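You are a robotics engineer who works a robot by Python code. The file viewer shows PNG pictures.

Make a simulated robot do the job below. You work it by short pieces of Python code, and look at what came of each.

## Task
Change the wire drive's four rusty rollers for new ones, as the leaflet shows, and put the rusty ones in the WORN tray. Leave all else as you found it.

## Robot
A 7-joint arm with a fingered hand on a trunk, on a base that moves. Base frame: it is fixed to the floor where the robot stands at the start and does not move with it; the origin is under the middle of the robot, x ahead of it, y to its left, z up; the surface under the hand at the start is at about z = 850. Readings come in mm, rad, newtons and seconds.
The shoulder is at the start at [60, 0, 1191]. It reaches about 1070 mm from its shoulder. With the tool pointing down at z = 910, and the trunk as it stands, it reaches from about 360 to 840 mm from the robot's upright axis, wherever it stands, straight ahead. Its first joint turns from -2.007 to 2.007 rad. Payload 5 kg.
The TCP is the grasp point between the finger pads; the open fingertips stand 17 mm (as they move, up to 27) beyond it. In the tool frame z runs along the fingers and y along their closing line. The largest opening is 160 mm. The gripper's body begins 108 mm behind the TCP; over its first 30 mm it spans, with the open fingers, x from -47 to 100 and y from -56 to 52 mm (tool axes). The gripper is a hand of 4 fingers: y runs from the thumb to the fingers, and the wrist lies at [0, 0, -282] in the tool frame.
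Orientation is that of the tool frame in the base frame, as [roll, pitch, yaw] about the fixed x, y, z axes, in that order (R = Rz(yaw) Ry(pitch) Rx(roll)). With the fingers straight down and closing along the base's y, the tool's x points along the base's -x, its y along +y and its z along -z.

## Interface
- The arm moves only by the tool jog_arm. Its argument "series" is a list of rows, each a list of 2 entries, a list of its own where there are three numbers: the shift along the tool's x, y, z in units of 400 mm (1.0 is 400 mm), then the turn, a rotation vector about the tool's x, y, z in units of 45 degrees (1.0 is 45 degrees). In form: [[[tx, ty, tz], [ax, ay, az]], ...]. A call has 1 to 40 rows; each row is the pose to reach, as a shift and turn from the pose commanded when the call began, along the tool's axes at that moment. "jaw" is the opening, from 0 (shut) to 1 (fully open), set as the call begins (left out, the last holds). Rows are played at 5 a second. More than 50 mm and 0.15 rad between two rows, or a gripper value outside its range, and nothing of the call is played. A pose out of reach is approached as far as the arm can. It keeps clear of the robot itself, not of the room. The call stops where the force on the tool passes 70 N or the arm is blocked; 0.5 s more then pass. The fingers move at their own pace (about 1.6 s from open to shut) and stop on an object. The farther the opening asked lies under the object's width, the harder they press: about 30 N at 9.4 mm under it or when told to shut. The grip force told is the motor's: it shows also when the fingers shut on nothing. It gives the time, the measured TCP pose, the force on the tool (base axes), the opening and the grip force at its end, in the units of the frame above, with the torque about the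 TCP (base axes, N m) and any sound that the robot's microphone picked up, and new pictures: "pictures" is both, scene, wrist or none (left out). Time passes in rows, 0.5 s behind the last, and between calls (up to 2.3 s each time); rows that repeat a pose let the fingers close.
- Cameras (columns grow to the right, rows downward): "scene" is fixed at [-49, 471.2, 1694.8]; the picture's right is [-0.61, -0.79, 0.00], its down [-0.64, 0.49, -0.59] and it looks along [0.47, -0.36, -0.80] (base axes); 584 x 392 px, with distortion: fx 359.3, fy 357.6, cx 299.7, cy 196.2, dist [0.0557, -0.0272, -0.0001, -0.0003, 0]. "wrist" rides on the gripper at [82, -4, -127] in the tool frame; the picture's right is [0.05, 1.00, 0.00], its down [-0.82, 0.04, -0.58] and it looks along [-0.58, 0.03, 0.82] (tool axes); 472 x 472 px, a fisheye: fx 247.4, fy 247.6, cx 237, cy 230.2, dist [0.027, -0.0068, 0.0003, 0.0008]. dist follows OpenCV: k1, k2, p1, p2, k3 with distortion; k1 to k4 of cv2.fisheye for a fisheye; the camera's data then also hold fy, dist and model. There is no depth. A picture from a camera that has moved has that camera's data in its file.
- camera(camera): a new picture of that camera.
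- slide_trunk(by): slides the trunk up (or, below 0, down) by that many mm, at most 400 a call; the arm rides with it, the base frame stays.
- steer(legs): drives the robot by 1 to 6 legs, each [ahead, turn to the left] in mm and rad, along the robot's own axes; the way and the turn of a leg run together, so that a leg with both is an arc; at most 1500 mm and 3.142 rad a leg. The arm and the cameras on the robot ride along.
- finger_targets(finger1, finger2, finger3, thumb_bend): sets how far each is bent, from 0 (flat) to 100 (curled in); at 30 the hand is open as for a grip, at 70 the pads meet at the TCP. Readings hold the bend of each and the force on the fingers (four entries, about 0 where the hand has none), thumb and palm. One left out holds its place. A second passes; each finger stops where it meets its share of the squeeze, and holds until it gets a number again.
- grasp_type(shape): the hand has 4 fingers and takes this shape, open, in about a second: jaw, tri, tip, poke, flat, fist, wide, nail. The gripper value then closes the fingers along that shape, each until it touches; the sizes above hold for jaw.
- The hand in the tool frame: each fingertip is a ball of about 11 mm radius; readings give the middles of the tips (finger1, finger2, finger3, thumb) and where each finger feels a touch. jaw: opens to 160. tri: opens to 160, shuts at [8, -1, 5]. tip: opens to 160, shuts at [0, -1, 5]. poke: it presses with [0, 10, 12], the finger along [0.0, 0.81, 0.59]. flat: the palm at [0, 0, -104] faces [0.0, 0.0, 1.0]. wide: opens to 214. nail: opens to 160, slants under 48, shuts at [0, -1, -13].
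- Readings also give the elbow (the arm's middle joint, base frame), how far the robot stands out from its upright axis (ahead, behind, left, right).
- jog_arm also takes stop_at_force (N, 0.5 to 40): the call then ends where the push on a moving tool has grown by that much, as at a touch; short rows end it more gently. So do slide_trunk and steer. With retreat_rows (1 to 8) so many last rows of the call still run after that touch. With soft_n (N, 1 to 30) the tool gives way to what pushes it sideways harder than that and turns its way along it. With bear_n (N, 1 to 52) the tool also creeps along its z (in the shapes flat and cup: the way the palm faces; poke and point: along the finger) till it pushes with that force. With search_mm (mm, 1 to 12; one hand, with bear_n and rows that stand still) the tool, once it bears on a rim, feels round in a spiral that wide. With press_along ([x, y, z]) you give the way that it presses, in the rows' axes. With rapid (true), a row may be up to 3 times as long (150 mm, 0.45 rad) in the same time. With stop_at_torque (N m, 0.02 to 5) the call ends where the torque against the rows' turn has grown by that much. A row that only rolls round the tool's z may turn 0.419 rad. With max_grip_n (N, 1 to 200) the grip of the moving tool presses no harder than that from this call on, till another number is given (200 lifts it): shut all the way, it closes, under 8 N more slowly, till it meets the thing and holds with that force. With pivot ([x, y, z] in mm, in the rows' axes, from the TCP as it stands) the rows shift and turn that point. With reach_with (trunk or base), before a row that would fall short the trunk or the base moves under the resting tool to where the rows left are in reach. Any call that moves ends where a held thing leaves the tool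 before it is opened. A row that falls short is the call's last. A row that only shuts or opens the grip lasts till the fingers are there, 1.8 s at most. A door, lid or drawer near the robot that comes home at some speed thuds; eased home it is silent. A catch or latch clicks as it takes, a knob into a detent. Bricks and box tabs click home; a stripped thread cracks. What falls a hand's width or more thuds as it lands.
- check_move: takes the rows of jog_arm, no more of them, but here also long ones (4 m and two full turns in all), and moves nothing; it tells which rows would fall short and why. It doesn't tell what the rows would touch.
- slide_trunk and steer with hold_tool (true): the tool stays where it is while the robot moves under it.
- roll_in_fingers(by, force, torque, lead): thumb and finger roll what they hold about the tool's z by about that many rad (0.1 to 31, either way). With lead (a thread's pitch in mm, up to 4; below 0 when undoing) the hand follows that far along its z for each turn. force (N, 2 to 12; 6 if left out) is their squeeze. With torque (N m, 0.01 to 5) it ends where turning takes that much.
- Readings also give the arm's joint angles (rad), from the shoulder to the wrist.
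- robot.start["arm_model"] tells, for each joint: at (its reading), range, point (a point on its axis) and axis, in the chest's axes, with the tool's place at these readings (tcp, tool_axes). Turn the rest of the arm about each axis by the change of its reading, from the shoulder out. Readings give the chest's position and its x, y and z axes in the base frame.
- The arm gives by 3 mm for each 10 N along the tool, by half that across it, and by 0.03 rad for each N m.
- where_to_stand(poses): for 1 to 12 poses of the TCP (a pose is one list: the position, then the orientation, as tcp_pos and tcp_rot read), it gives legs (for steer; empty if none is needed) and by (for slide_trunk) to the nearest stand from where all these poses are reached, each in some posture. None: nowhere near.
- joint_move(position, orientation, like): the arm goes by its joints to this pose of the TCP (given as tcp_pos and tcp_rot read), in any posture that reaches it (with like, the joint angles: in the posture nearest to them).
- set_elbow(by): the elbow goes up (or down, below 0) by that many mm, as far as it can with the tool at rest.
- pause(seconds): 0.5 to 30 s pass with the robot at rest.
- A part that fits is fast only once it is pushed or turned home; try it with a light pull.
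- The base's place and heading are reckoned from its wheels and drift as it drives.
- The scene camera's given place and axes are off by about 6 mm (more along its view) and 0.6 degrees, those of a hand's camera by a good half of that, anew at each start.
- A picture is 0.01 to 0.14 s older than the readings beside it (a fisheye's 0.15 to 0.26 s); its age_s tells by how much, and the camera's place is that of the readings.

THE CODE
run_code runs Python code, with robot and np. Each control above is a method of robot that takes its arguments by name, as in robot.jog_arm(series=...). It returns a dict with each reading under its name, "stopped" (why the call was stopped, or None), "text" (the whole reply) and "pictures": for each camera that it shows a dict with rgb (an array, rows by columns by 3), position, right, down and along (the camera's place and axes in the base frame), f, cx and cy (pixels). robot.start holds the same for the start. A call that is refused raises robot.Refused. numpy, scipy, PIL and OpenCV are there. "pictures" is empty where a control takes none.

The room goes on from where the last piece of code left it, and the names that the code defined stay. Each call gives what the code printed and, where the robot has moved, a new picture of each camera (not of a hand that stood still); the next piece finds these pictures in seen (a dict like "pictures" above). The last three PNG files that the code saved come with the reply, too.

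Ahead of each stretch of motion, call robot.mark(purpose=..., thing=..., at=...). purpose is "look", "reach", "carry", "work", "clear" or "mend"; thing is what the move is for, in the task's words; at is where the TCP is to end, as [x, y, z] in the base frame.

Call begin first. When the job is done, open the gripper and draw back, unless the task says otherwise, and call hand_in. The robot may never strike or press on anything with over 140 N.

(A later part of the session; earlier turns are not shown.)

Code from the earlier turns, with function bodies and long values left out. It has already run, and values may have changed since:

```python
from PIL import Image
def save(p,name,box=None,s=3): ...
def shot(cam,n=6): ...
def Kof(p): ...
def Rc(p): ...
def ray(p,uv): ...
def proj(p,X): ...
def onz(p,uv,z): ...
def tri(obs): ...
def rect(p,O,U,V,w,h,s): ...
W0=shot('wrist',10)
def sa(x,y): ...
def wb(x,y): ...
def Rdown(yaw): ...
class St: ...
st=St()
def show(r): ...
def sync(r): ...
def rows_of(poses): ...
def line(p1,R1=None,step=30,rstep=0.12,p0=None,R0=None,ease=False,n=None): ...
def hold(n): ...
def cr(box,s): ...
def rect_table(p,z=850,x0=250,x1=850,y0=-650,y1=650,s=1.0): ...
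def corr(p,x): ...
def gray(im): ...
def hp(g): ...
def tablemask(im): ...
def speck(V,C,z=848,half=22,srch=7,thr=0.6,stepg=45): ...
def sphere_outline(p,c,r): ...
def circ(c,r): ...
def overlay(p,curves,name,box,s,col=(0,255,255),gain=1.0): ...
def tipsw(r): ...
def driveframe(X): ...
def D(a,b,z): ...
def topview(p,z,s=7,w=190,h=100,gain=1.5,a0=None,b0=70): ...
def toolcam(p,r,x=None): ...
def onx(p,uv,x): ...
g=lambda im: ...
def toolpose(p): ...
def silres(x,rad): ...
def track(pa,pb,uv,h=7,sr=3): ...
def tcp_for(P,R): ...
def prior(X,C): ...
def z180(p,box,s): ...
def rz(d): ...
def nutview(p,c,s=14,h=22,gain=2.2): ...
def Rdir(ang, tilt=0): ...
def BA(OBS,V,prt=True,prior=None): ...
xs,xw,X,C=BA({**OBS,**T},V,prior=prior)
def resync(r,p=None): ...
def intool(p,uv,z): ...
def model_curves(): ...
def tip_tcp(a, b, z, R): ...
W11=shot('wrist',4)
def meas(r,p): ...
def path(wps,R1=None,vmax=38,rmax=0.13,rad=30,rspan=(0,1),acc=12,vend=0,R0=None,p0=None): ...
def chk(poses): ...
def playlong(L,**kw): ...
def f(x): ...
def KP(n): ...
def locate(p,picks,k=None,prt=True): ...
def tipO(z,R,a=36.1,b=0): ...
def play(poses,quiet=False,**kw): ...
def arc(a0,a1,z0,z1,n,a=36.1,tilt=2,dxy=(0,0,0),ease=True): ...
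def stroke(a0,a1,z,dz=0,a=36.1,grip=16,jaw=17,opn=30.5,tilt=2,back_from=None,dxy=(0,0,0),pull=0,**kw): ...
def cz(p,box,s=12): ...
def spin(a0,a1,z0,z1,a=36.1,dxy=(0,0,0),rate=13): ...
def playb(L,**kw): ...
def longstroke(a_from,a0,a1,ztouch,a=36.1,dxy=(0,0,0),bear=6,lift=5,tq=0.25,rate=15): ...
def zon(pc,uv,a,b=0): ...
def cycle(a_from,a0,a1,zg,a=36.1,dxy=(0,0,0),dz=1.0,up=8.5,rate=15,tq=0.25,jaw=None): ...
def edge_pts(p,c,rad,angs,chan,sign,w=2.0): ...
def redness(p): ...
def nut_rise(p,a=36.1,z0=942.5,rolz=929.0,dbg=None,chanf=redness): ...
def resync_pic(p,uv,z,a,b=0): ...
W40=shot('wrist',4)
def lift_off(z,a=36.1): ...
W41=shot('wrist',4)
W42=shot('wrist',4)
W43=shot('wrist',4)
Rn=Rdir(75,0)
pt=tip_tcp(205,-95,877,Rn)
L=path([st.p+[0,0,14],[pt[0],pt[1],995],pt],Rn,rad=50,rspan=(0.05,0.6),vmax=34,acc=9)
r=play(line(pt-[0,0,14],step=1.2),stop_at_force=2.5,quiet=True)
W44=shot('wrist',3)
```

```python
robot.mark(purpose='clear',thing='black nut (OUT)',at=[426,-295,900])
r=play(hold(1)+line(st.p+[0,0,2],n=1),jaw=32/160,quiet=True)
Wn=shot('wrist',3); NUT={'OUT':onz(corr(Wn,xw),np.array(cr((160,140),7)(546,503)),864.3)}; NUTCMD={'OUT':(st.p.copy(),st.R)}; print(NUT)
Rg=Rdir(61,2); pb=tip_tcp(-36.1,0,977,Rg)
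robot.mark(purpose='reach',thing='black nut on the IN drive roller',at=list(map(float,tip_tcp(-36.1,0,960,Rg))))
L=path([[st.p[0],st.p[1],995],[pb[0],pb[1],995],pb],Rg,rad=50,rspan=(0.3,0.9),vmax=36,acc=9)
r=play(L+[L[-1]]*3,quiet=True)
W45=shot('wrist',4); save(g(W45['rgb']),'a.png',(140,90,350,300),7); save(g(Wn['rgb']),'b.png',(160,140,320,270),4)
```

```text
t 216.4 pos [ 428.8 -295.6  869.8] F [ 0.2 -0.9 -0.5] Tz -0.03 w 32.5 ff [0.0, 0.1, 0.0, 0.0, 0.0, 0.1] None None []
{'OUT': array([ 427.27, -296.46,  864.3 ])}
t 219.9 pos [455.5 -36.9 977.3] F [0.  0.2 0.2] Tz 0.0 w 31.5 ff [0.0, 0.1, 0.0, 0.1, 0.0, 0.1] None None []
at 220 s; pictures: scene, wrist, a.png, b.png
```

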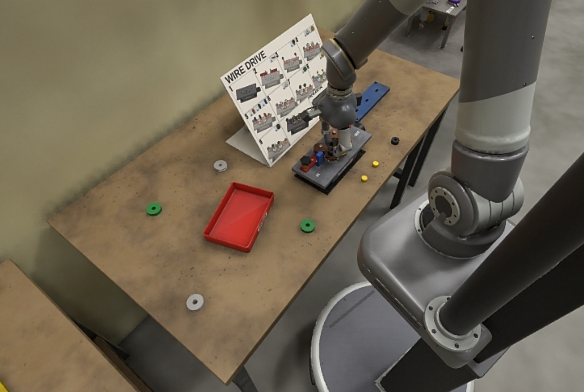

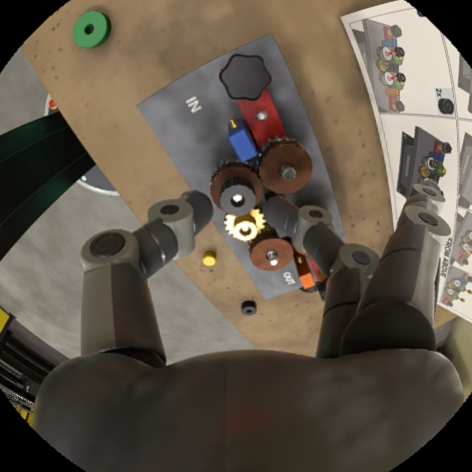

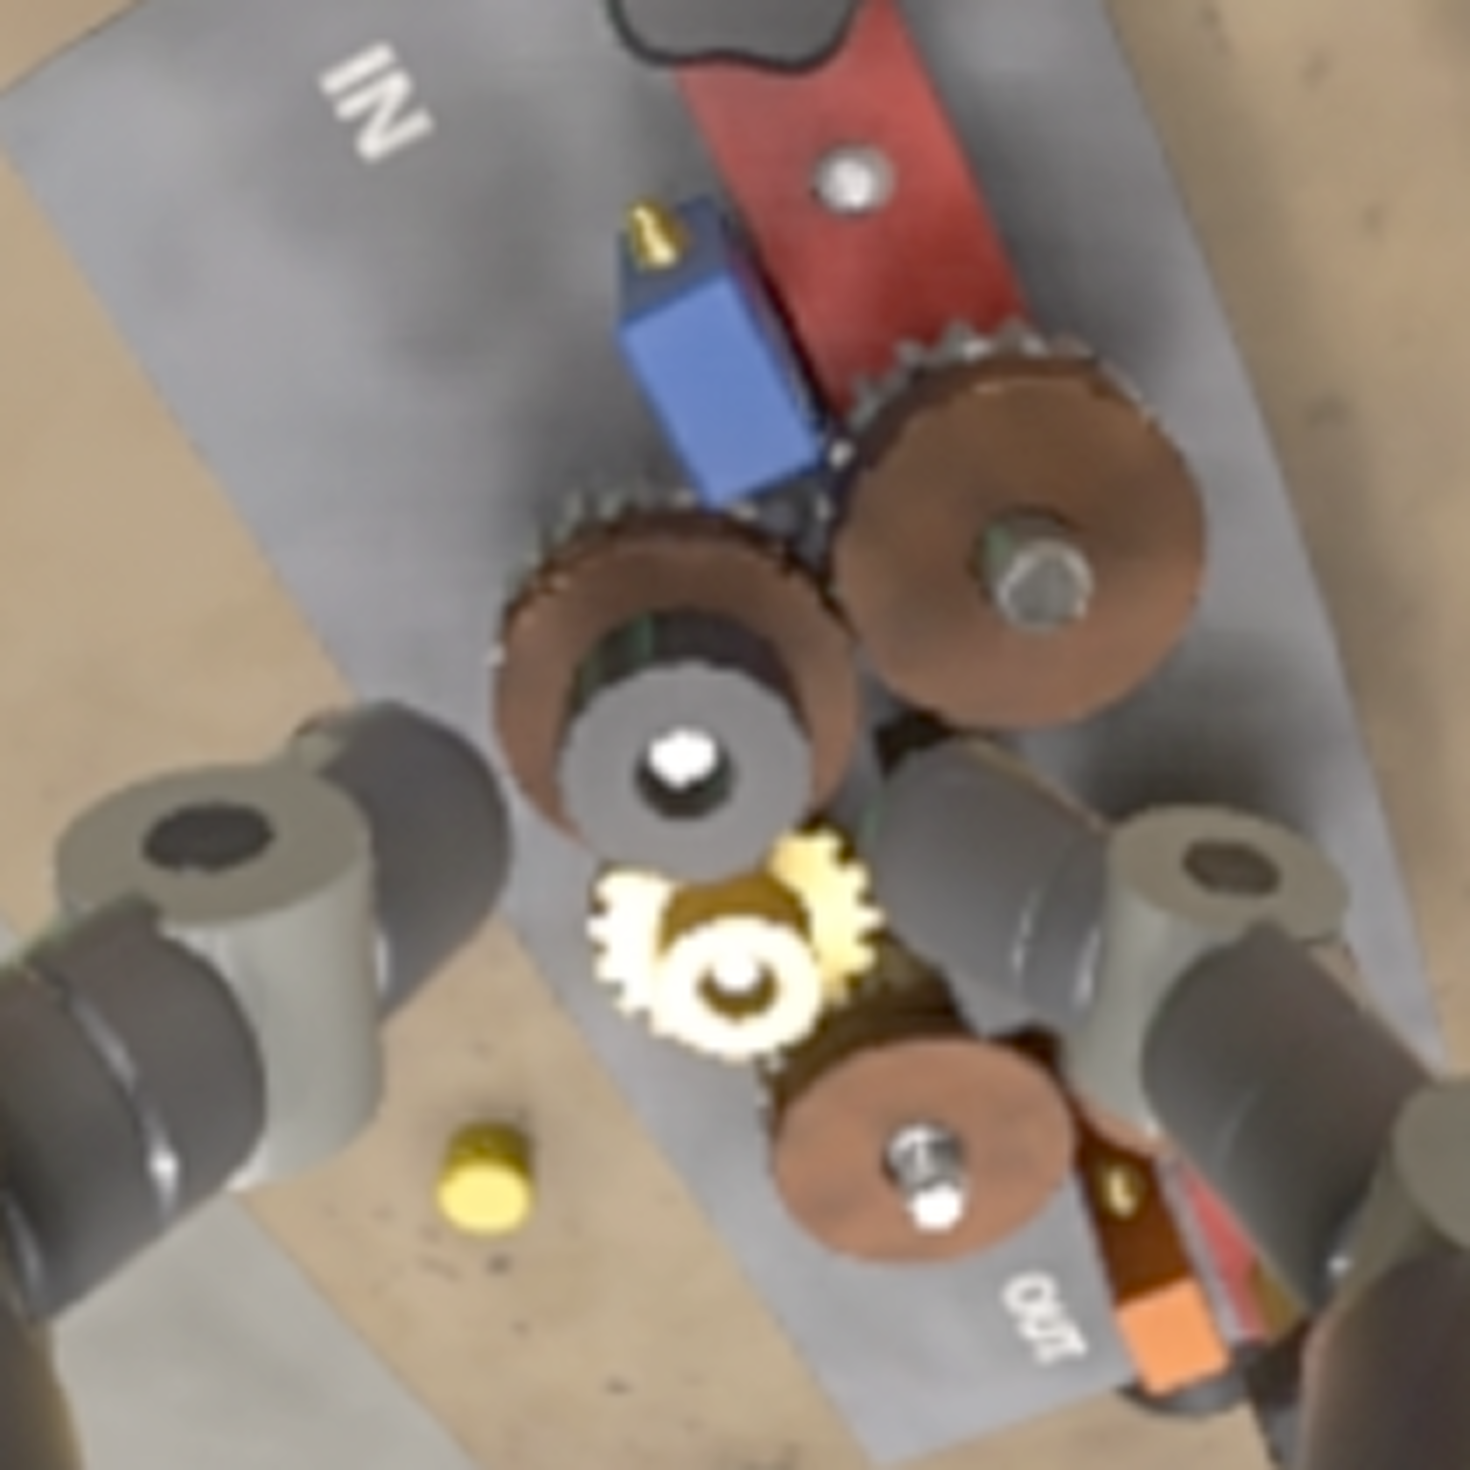

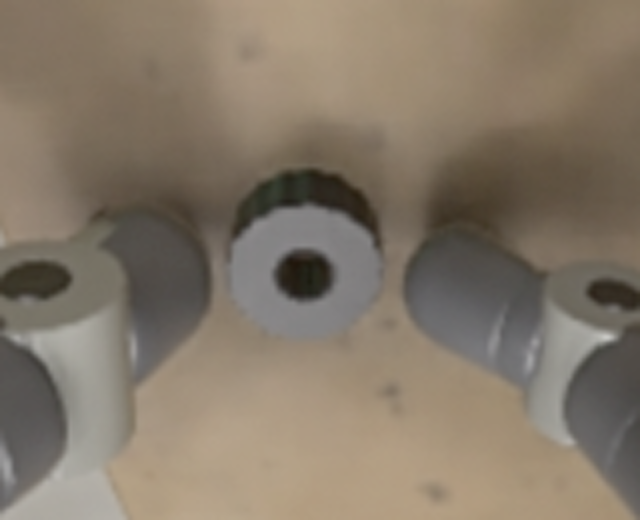

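```python
k=cr((140,90),7)
T,R,pc=locate(W45,{'nutI':(685,773),'hub':(738,987),'pinI':(1045,585),'IN':(376,103),'OUT':(1042,1320),(80,14.5,954):(1155,1395),(-80,14.5,954):(619,330)},k)
print('shaft top',zon(pc,k(935,1207),36.1))
st.p=T.copy()
def tipI(z,R): return tip_tcp(-36.1,0,z,R)
p1=tipI(965,Rg); p2=tipI(960.3,Rg)
r=play(line(p1,step=4)+line(p2,p0=p1,step=1.3)+[(p2,Rg)],stop_at_force=3,quiet=True)
W46=shot('wrist',3); save(g(W46['rgb']),'a.png',(160,120,340,280),6)
```

```text
res [[0.2, -0.0], [0.6, -0.2], [0.8, 0.3], [-0.0, 0.3], [0.2, 0.2], [-0.8, -0.3], [-0.9, -0.3]] 
tool [454.59 -37.93 976.24] drive uv [-37.26   0.16] pic [454.92 -37.04 976.05] true-cmd [-0.27  1.19 -0.76] rpy [   1.81    0.05 -103.45]
shaft top 949.1903780420606
t 221.7 pos [454.6 -38.1 960.2] F [-0.2  0.5  0.3] Tz -0.01 w 31.5 ff [0.0, 0.0, 0.0, 0.0, 0.0, 0.0] None None []
at 222 s; pictures: scene, wrist, a.png
```

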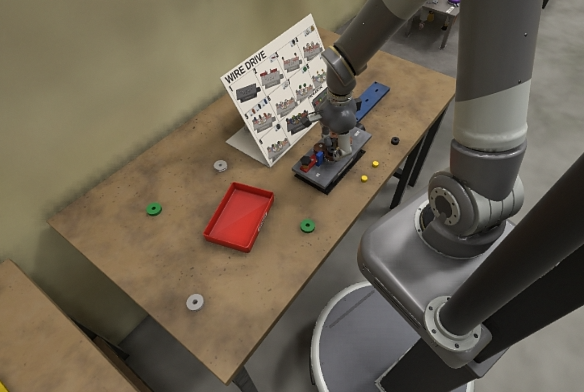

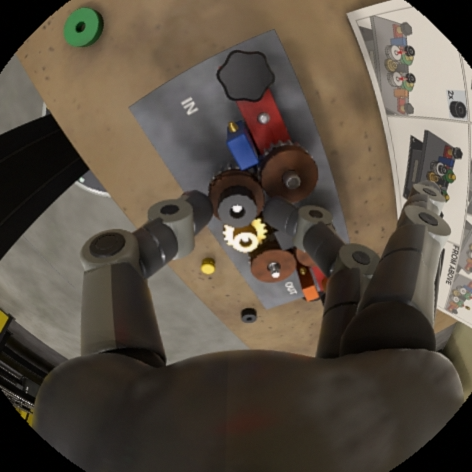

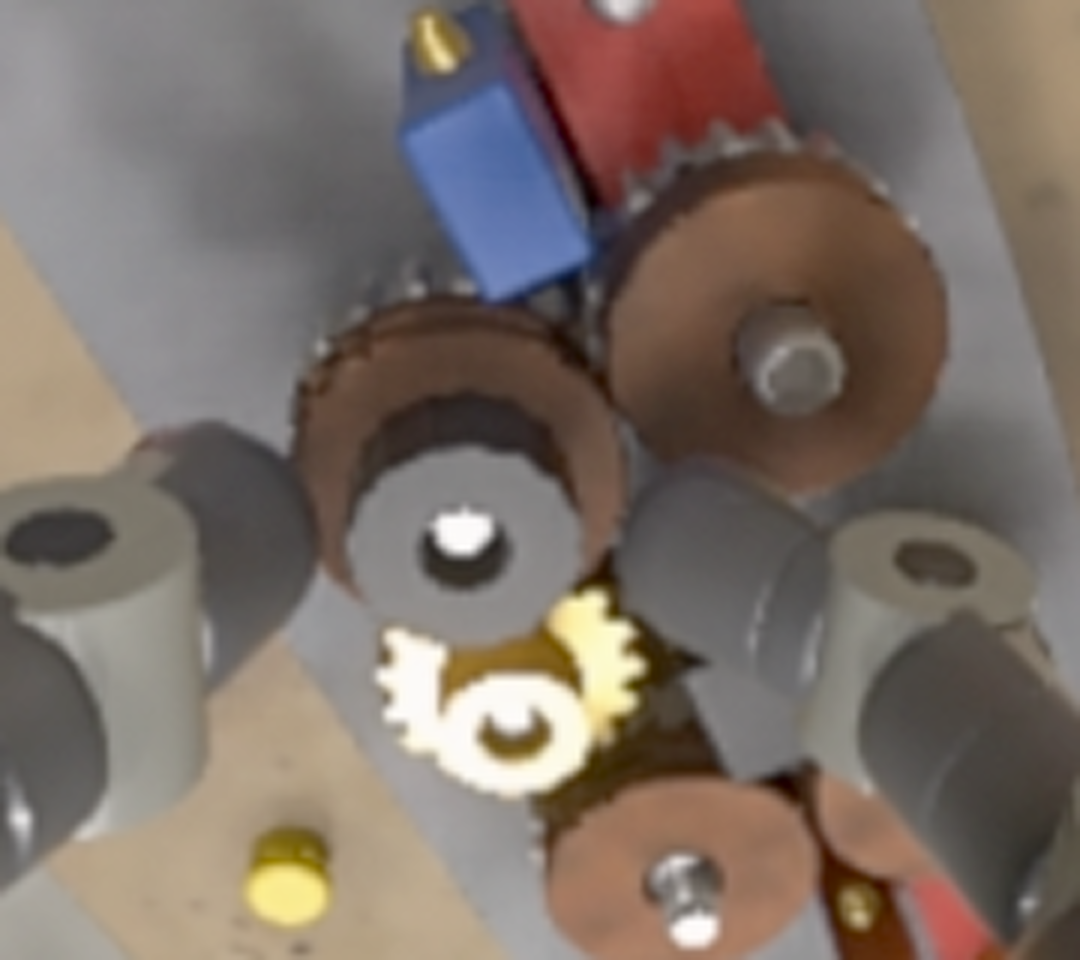

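```python
robot.mark(purpose='work',thing='black nut on the IN drive roller',at=list(map(float,tipI(960,Rg))))
A=-36.1
r=play(hold(2),jaw=15/160,max_grip_n=20,quiet=True)
r=play(arc(61,114,960.3,960.6,9,a=A),stop_at_torque=0.55,quiet=True)
assert not r['stopped']
r=play(hold(1)+line(np.r_[D(A,0,0)[:2],977],Rdir(114,0),n=3),jaw=29/160,quiet=True)
r=play(hold(2)+line(np.r_[st.p[:2],967.5],n=4)+[(np.r_[st.p[:2],967.5],st.R)],jaw=13/160,max_grip_n=12,stop_at_force=9,quiet=True); print(r['fingertips'])
W47=shot('wrist',3); save(g(W47['rgb']),'a.png',(160,120,340,280),6)
```

```text
t 223.2 pos [454.2 -38.3 959.8] F [-1.8  0.2  0. ] Tz 0.04 w 20.9 ff [0.0, 17.4, 0.0, 0.0, 18.9, 0.0] [None, [1.5, 13.4, 6.2], None, [1.2, -13.2, 3.7]] None []
t 226.0 pos [454.7 -37.8 960.6] F [-0.1 -0.6 -2.2] Tz -0.01 w 20.9 ff [0.0, 16.0, 0.0, 0.1, 16.6, 0.0] [None, [0.9, 13.4, 4.6], None, [0.3, -11.8, 4.3]] None []
t 228.5 pos [455.8 -38.7 977.8] F [-0.4 -0.6  0.2] Tz -0.02 w 27.7 ff [0.0, 0.1, 0.0, 0.0, 0.0, 0.1] None None []
t 230.8 pos [455.4 -37.4 970.5] F [0.2 0.7 6.5] Tz 0.0 w 13.4 ff [0.1, 4.2, 0.1, 0.0, 2.0, 0.0] [None, [-0.2, 11.9, 14.5], None, [-0.1, -12.7, 14.1]] None []
[[29.9, 125.7, -15.1], [-0.7, 16.3, 5.9], [-29.8, 125.3, -14.5], [0.5, -19.2, 3.6]]
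at 231 s; pictures: scene, wrist, a.png
```

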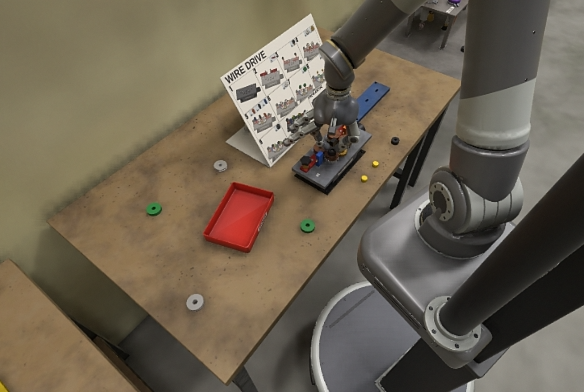

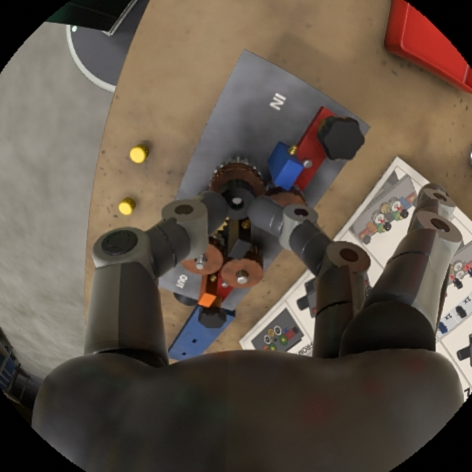

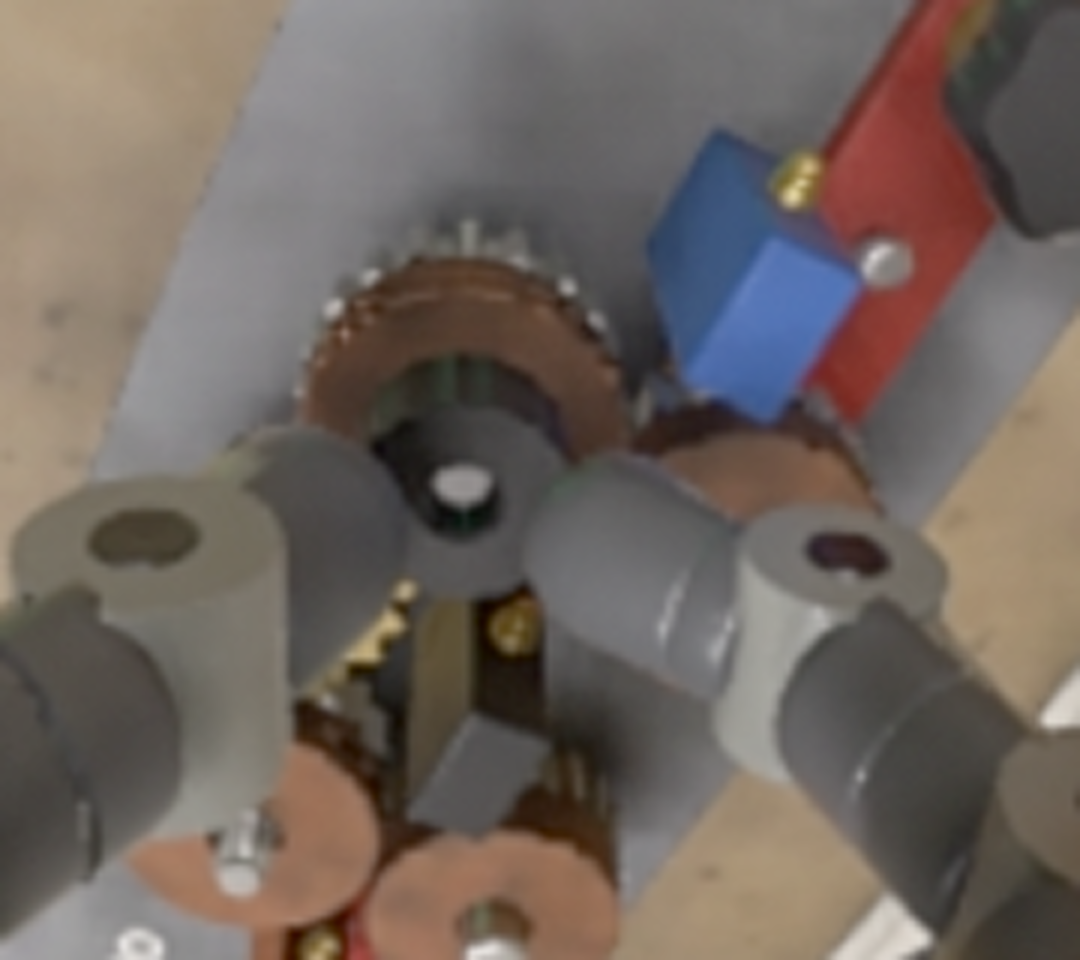

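```python
def cyc(a_from,a0,a1,zg,a,jaw,dz=1.0,up=9,rate=15,tq=0.25,dxy=(0,0,0)):
    xy=st.p[:2].copy()
    L=line(np.r_[xy,zg+up],n=2); L+=spin(a_from,a0,zg+up,zg+up,a=a,rate=20,dxy=dxy)
    r=play(L,quiet=True,jaw=(jaw+3.5)/160); assert not r['stopped']
    S=spin(a0,a1,zg,zg+dz,a=a,rate=rate,dxy=dxy)
    L=[(st.p-[0,0,up*f],st.R) for f in(0.25,0.55,0.85,1.0,1.0)]
    r=play(L+S+[S[-1]],stop_at_torque=tq,quiet=True,jaw=jaw/160,max_grip_n=12)
    tc=[t[2] for t in (r.get('touch') or []) if t]; print('   nut top',r['tcp_pos'][2]-np.mean(tc) if tc else None)
    return r
S=spin(114,205,967.7,968,a=A); r=play(S+[S[-1]],stop_at_torque=0.25,quiet=True); assert not r['stopped']
WS=[shot('wrist',3)]
for zg,jw in((967.8,13),(968.6,14.5)):
    r=cyc(205,-110,205,zg,A,jw); WS.append(shot('wrist',3)); 
    if r['stopped']: break
print([nut_rise(p,a=A)[0] for p in WS])
Image.fromarray(np.hstack([cz(p,(205,150,270,230),9) for p in WS])).save('a.png')
```

```text
t 233.2 pos [455.3 -37.1 970.6] F [0.1 2.4 6.5] Tz -0.02 w 13.3 ff [0.0, 5.1, 0.1, 0.0, 1.3, 0.0] [None, [0.6, 12.6, 13.7], None, [-1.4, -13.1, 14.2]] None []
t 237.6 pos [455.2 -37.8 978.1] F [-0.1  0.  -0.4] Tz 0.0 w 15.3 ff [0.1, 0.0, 0.1, 0.0, 0.0, 0.0] None None []
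t 243.5 pos [454.5 -38.  971.7] F [-2.3  1.   7.7] Tz 0.01 w 11.1 ff [0.1, 6.8, 0.1, 0.1, 3.6, 0.1] [None, [-1.8, 11.7, 14.2], None, [0.4, -12.8, 13.6]] None []
   nut top 957.8000000000001
t 247.9 pos [456.1 -37.5 978.3] F [ 0.4  0.5 -0.2] Tz 0.01 w 17.9 ff [0.0, 0.0, 0.0, 0.1, 0.0, 0.0] None None []
t 254.1 pos [455.5 -36.1 973.1] F [-0.8  5.  10. ] Tz -0.03 w 15.5 ff [0.1, 10.9, 0.0, 0.1, 1.2, 0.0] [None, [0.6, 12.0, 14.4], None, [-0.1, -13.7, 13.1]] None []
   nut top 959.35
[np.float64(941.0966539664577), np.float64(942.2169865953337), np.float64(943.1538199634036)]
at 254 s; pictures: scene, wrist, a.png
```

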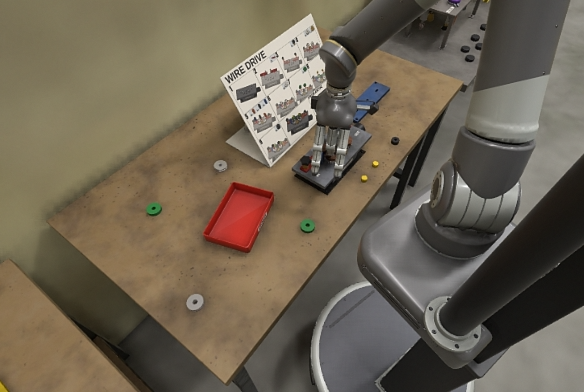

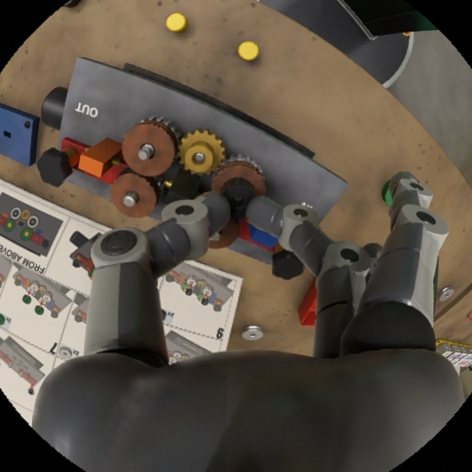

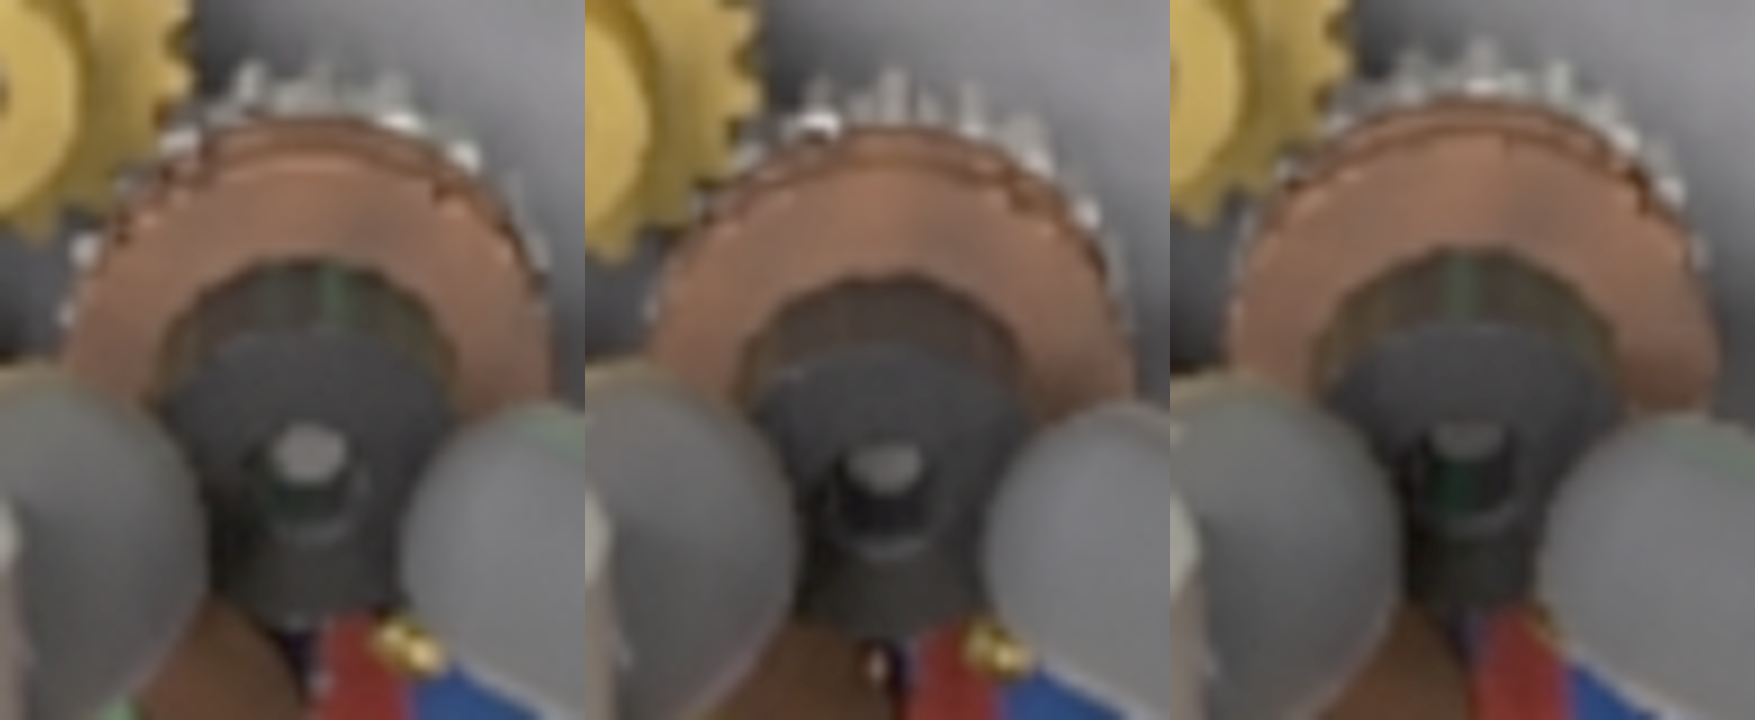

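```python
for zg,a1 in((969.6,205),(970.6,205),(971.6,112)):
    r=lift_off(zg+9); assert not r['stopped']
    r=cycle(205,-110,a1,zg,a=A,jaw=16); WS.append(shot('wrist',3))
    tc=[t[2] for t in (r.get('touch') or []) if t]; print('   nut top',r['tcp_pos'][2]-np.mean(tc) if tc else None)
    if r['stopped']: break
print([nut_rise(p,a=A,z0=944)[0] for p in WS[-3:]])
Image.fromarray(np.hstack([cz(p,(205,150,270,230),9) for p in WS[-3:]])).save('a.png')
```

```text
t 255.2 pos [455.8 -40.1 979.3] F [-0.6 -0.7  0.8] Tz -0.03 w 19.7 ff [0.0, 0.0, 0.0, 0.0, 0.0, 0.0] None None []
t 259.8 pos [455.1 -39.1 972.5] F [-0.6 -0.3  5.9] Tz -0.01 w 16.6 ff [0.0, 4.3, 0.0, 0.1, 1.0, 0.0] [None, [-0.4, 13.0, 12.2], None, [0.6, -13.2, 11.5]] None []
t 265.1 pos [454.5 -36.1 972.8] F [-1.1  2.8  6.4] Tz -0.02 w 15.8 ff [0.0, 6.6, 0.0, 0.0, 2.3, 0.0] [None, [-0.1, 11.9, 13.1], None, [0.2, -12.9, 13.2]] None []
   nut top 959.65
t 266.0 pos [454.8 -38.7 981.1] F [ 0.2 -1.1 -0.9] Tz -0.01 w 19.3 ff [0.0, 0.1, 0.0, 0.0, 0.0, 0.1] None None []
t 270.6 pos [453.6 -39.  973.3] F [-2.1  1.   8.2] Tz 0.01 w 17.3 ff [0.0, 6.5, 0.1, 0.0, 0.8, 0.1] [None, [0.0, 12.2, 13.4], None, [-1.8, -13.2, 13.0]] None []
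t 275.8 pos [455.  -37.6 973.1] F [-1.9  1.9  3.7] Tz -0.04 w 15.1 ff [0.0, 4.5, 0.1, 0.0, 2.6, 0.0] [None, [1.1, 13.0, 13.3], None, [-1.4, -13.2, 11.8]] None []
   nut top 960.5500000000001
t 276.8 pos [454.4 -39.5 979.8] F [ 0.2 -0.2 -0.1] Tz 0.0 w 19.2 ff [0.0, 0.0, 0.0, 0.0, 0.0, 0.0] None None []
t 281.3 pos [455.4 -38.3 973.5] F [-1.8  0.9  5.8] Tz 0.04 w 17.6 ff [0.0, 4.8, 0.0, 0.0, 0.6, 0.1] [None, [-1.2, 12.7, 13.2], None, [0.6, -12.3, 12.1]] None []
t 285.4 pos [454.9 -38.4 973.7] F [-0.3  0.5  2.6] Tz -0.03 w 16.7 ff [0.0, 2.1, 0.1, 0.1, 3.7, 0.0] [None, [0.7, 13.2, 11.7], None, [-0.5, -13.2, 11.2]] None []
   nut top 962.25
[np.float64(943.985959893641), np.float64(944.9785128947377), np.float64(946.2398959382858)]
at 285 s; pictures: scene, wrist, a.png
```

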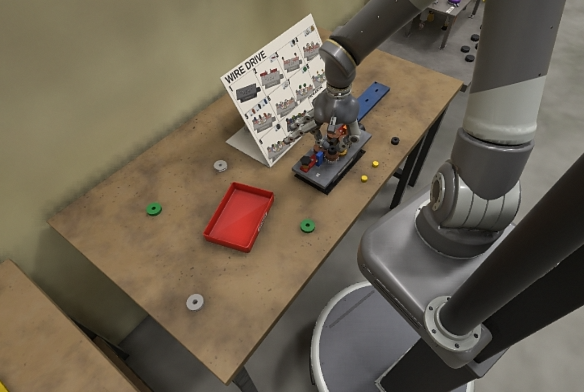

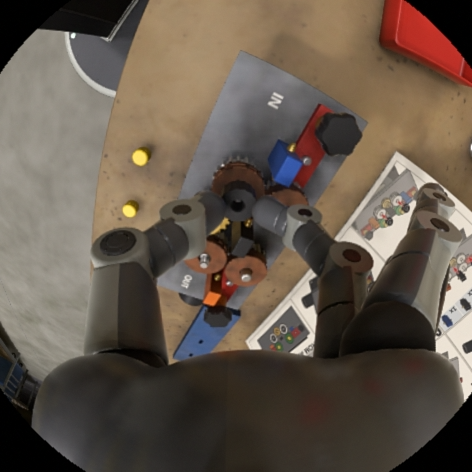

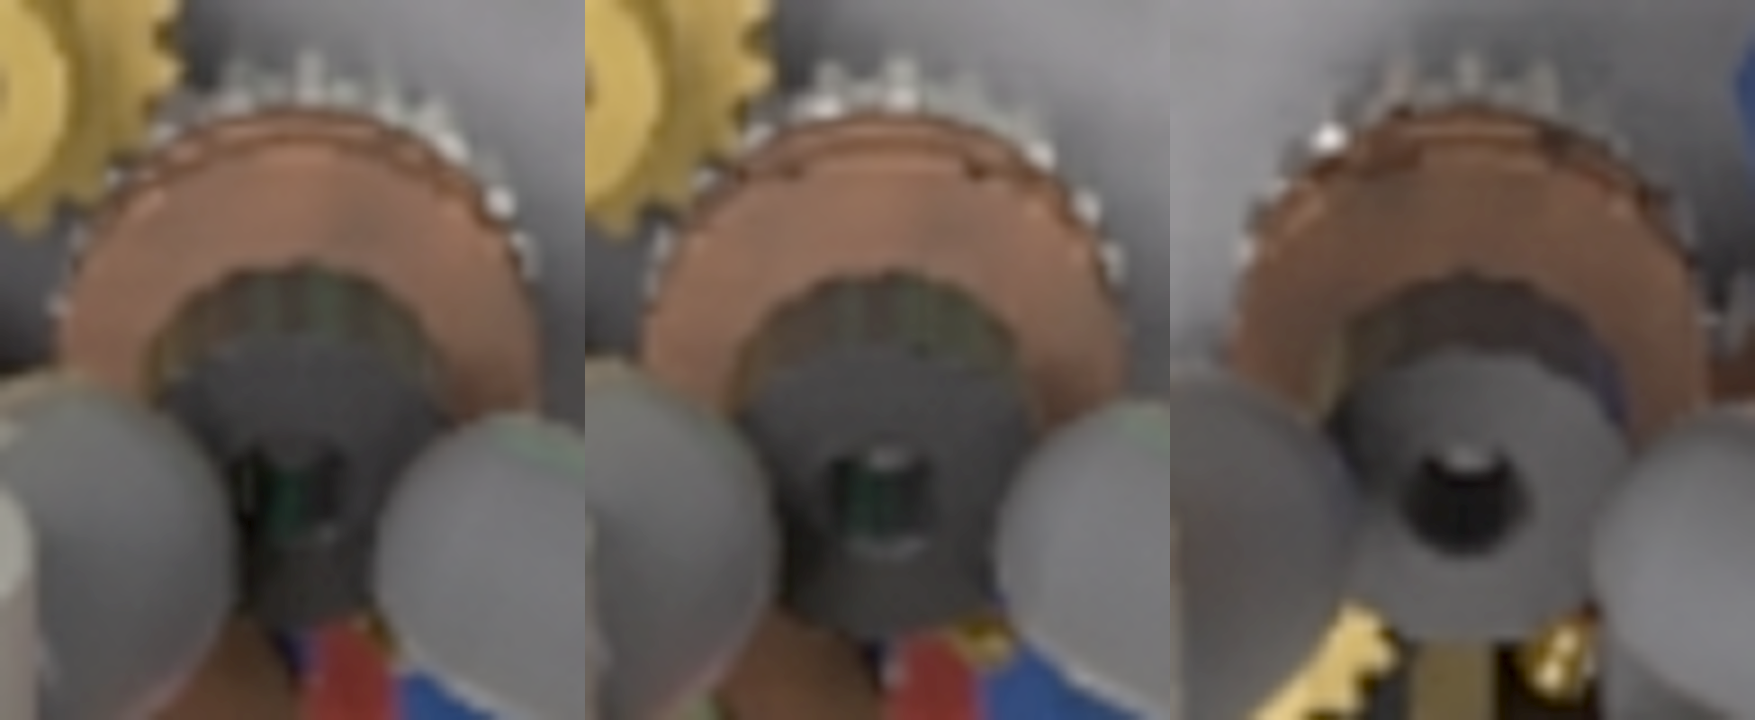

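```python
r=play(hold(1)+line(np.r_[st.p[:2],964.8],Rdir(110,0),n=3),jaw=30/160,quiet=True)
r=play(hold(2),jaw=17/160,max_grip_n=10,quiet=True)
r=play(line(st.p+[0,0,16],step=1.4),stop_at_force=4,quiet=True); print(r['fingertips'])
W48=shot('wrist',4); save(g(W48['rgb']),'a.png',(160,120,340,280),6)
```

```text
t 286.7 pos [455.4 -37.8 965.5] F [-0.5  0.4 -0.7] Tz 0.01 w 30.1 ff [0.1, 0.0, 0.0, 0.0, 0.0, 0.0] None None []
t 288.0 pos [455.3 -37.8 965.7] F [ 0.5 -0.5  0.5] Tz 0.01 w 24.0 ff [0.0, 7.4, 0.0, 0.0, 7.4, 0.1] [None, [0.9, 12.3, 5.3], None, [-1.4, -12.9, 4.3]] None []
t 290.9 pos [454.9 -38.6 981.4] F [ 0.9  0.  -0.4] Tz 0.03 w 24.0 ff [0.0, 7.5, 0.1, 0.0, 7.5, 0.0] [None, [0.6, 12.3, 4.8], None, [-1.1, -12.7, 3.6]] None []
[[29.7, 95.4, 3.8], [0.3, 19.4, 5.7], [-30.7, 101.9, 1.7], [0.5, -23.1, 4.3]]
at 291 s; pictures: scene, wrist, a.png
```

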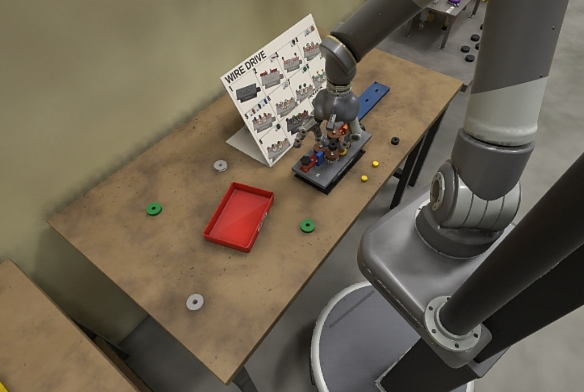

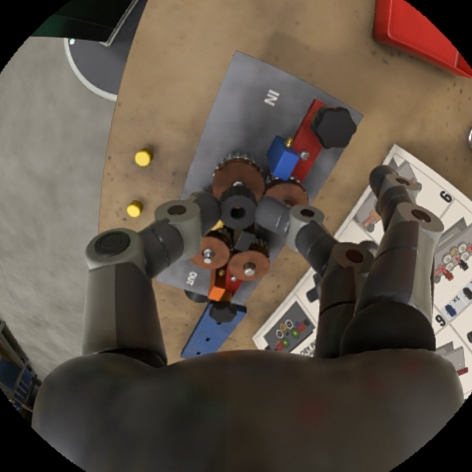

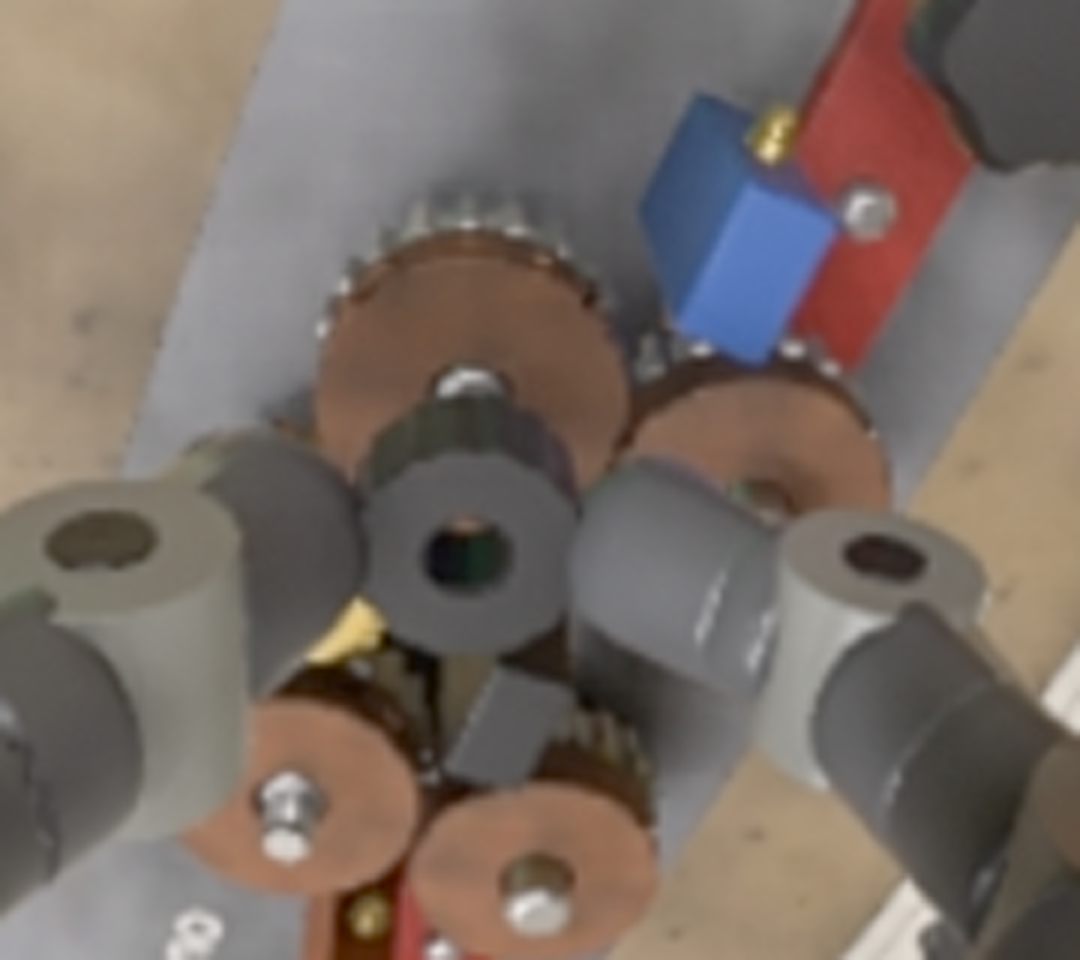

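```python
pt=tip_tcp(260,-95,877,Rn)
robot.mark(purpose='carry',thing='black nut (IN) to the table',at=[float(pt[0]),float(pt[1]),868])
L=path([st.p+[0,0,14],[pt[0],pt[1],995],pt],Rn,rad=50,rspan=(0.05,0.6),vmax=38,acc=9)
r=play(L,quiet=True)
r=play(line(pt-[0,0,14],step=1.2),stop_at_force=2.5,quiet=True)
robot.mark(purpose='clear',thing='black nut (IN)',at=[float(pt[0]),float(pt[1]),900])
assert r['stopped'] and r['tcp_pos'][2]<872
r=play(hold(1)+line(st.p+[0,0,2],n=1),jaw=47/160,quiet=True); NUTCMD['IN']=(st.p.copy(),st.R)
Wn=shot('wrist',3); save(g(Wn['rgb']),'a.png',(160,140,320,270),6)
```

```text
t 294.2 pos [ 442.  -350.6  875.9] F [ 0.4 -0.8 -0.3] Tz -0.04 w 24.0 ff [0.1, 7.3, 0.1, 0.0, 7.4, 0.1] [None, [0.9, 12.2, 5.4], None, [-0.8, -12.2, 4.4]] None []
t 296.7 pos [ 441.6 -348.4  867.8] F [0.4 0.5 0.7] Tz 0.01 w 24.0 ff [0.0, 7.8, 0.1, 0.1, 8.6, 0.1] [None, [1.2, 11.8, 4.8], None, [-0.3, -14.3, 5.0]] stopped in row 10: the force on the tool changed by as much as was asked; the commanded pose now lies on the row's line, as far along as the tool got []
t 298.4 pos [ 442.2 -350.   869.5] F [-0.1  0.  -0.7] Tz -0.01 w 50.5 ff [0.0, 0.1, 0.0, 0.1, 0.0, 0.0] None None []
at 298 s; pictures: scene, wrist, a.png
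```

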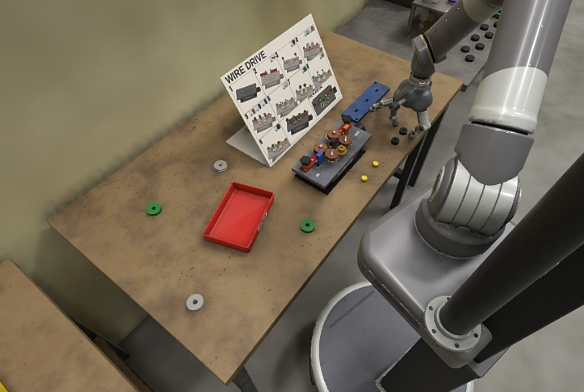

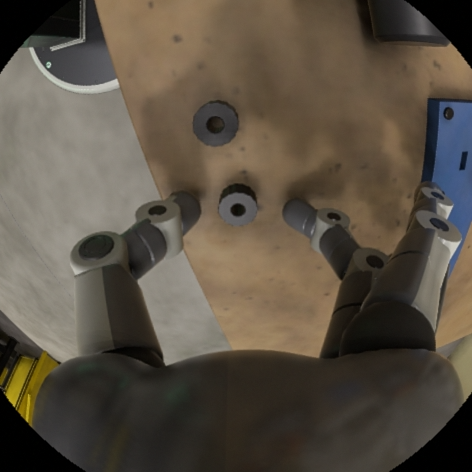

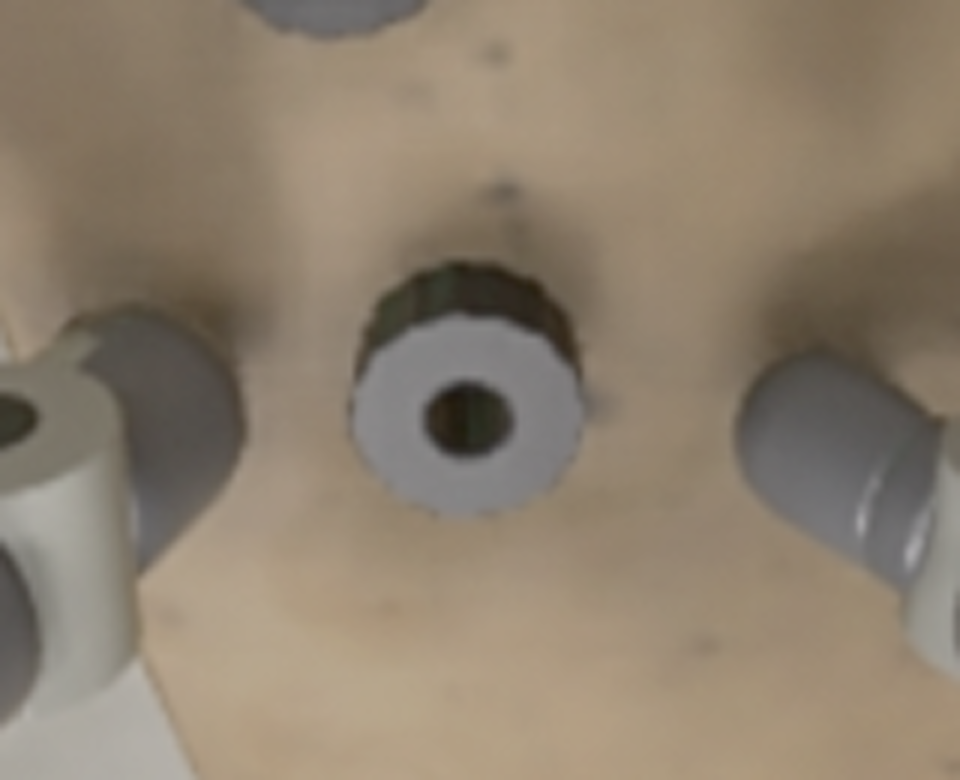

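```python
NUT['IN']=onz(corr(Wn,xw),np.array(cr((160,140),6)(468,419)),864.3); NUT['OUT']=onz(corr(Wn,xw),np.array([215.7,124.3]),864.3); print(NUT)
Sx=shot('scene',8)
save(Sx,'a.png',(135,120,330,320),7)
save(g(W0['rgb']),'b.png',(372,90,472,260),8)
save(g(W11['rgb']),'c.png',(360,60,472,290),6)
```

```text
{'OUT': array([ 425.67, -295.14,  864.3 ]), 'IN': array([ 440.43, -349.16,  864.3 ])}
at 298 s; pictures: a.png, b.png, c.png
```

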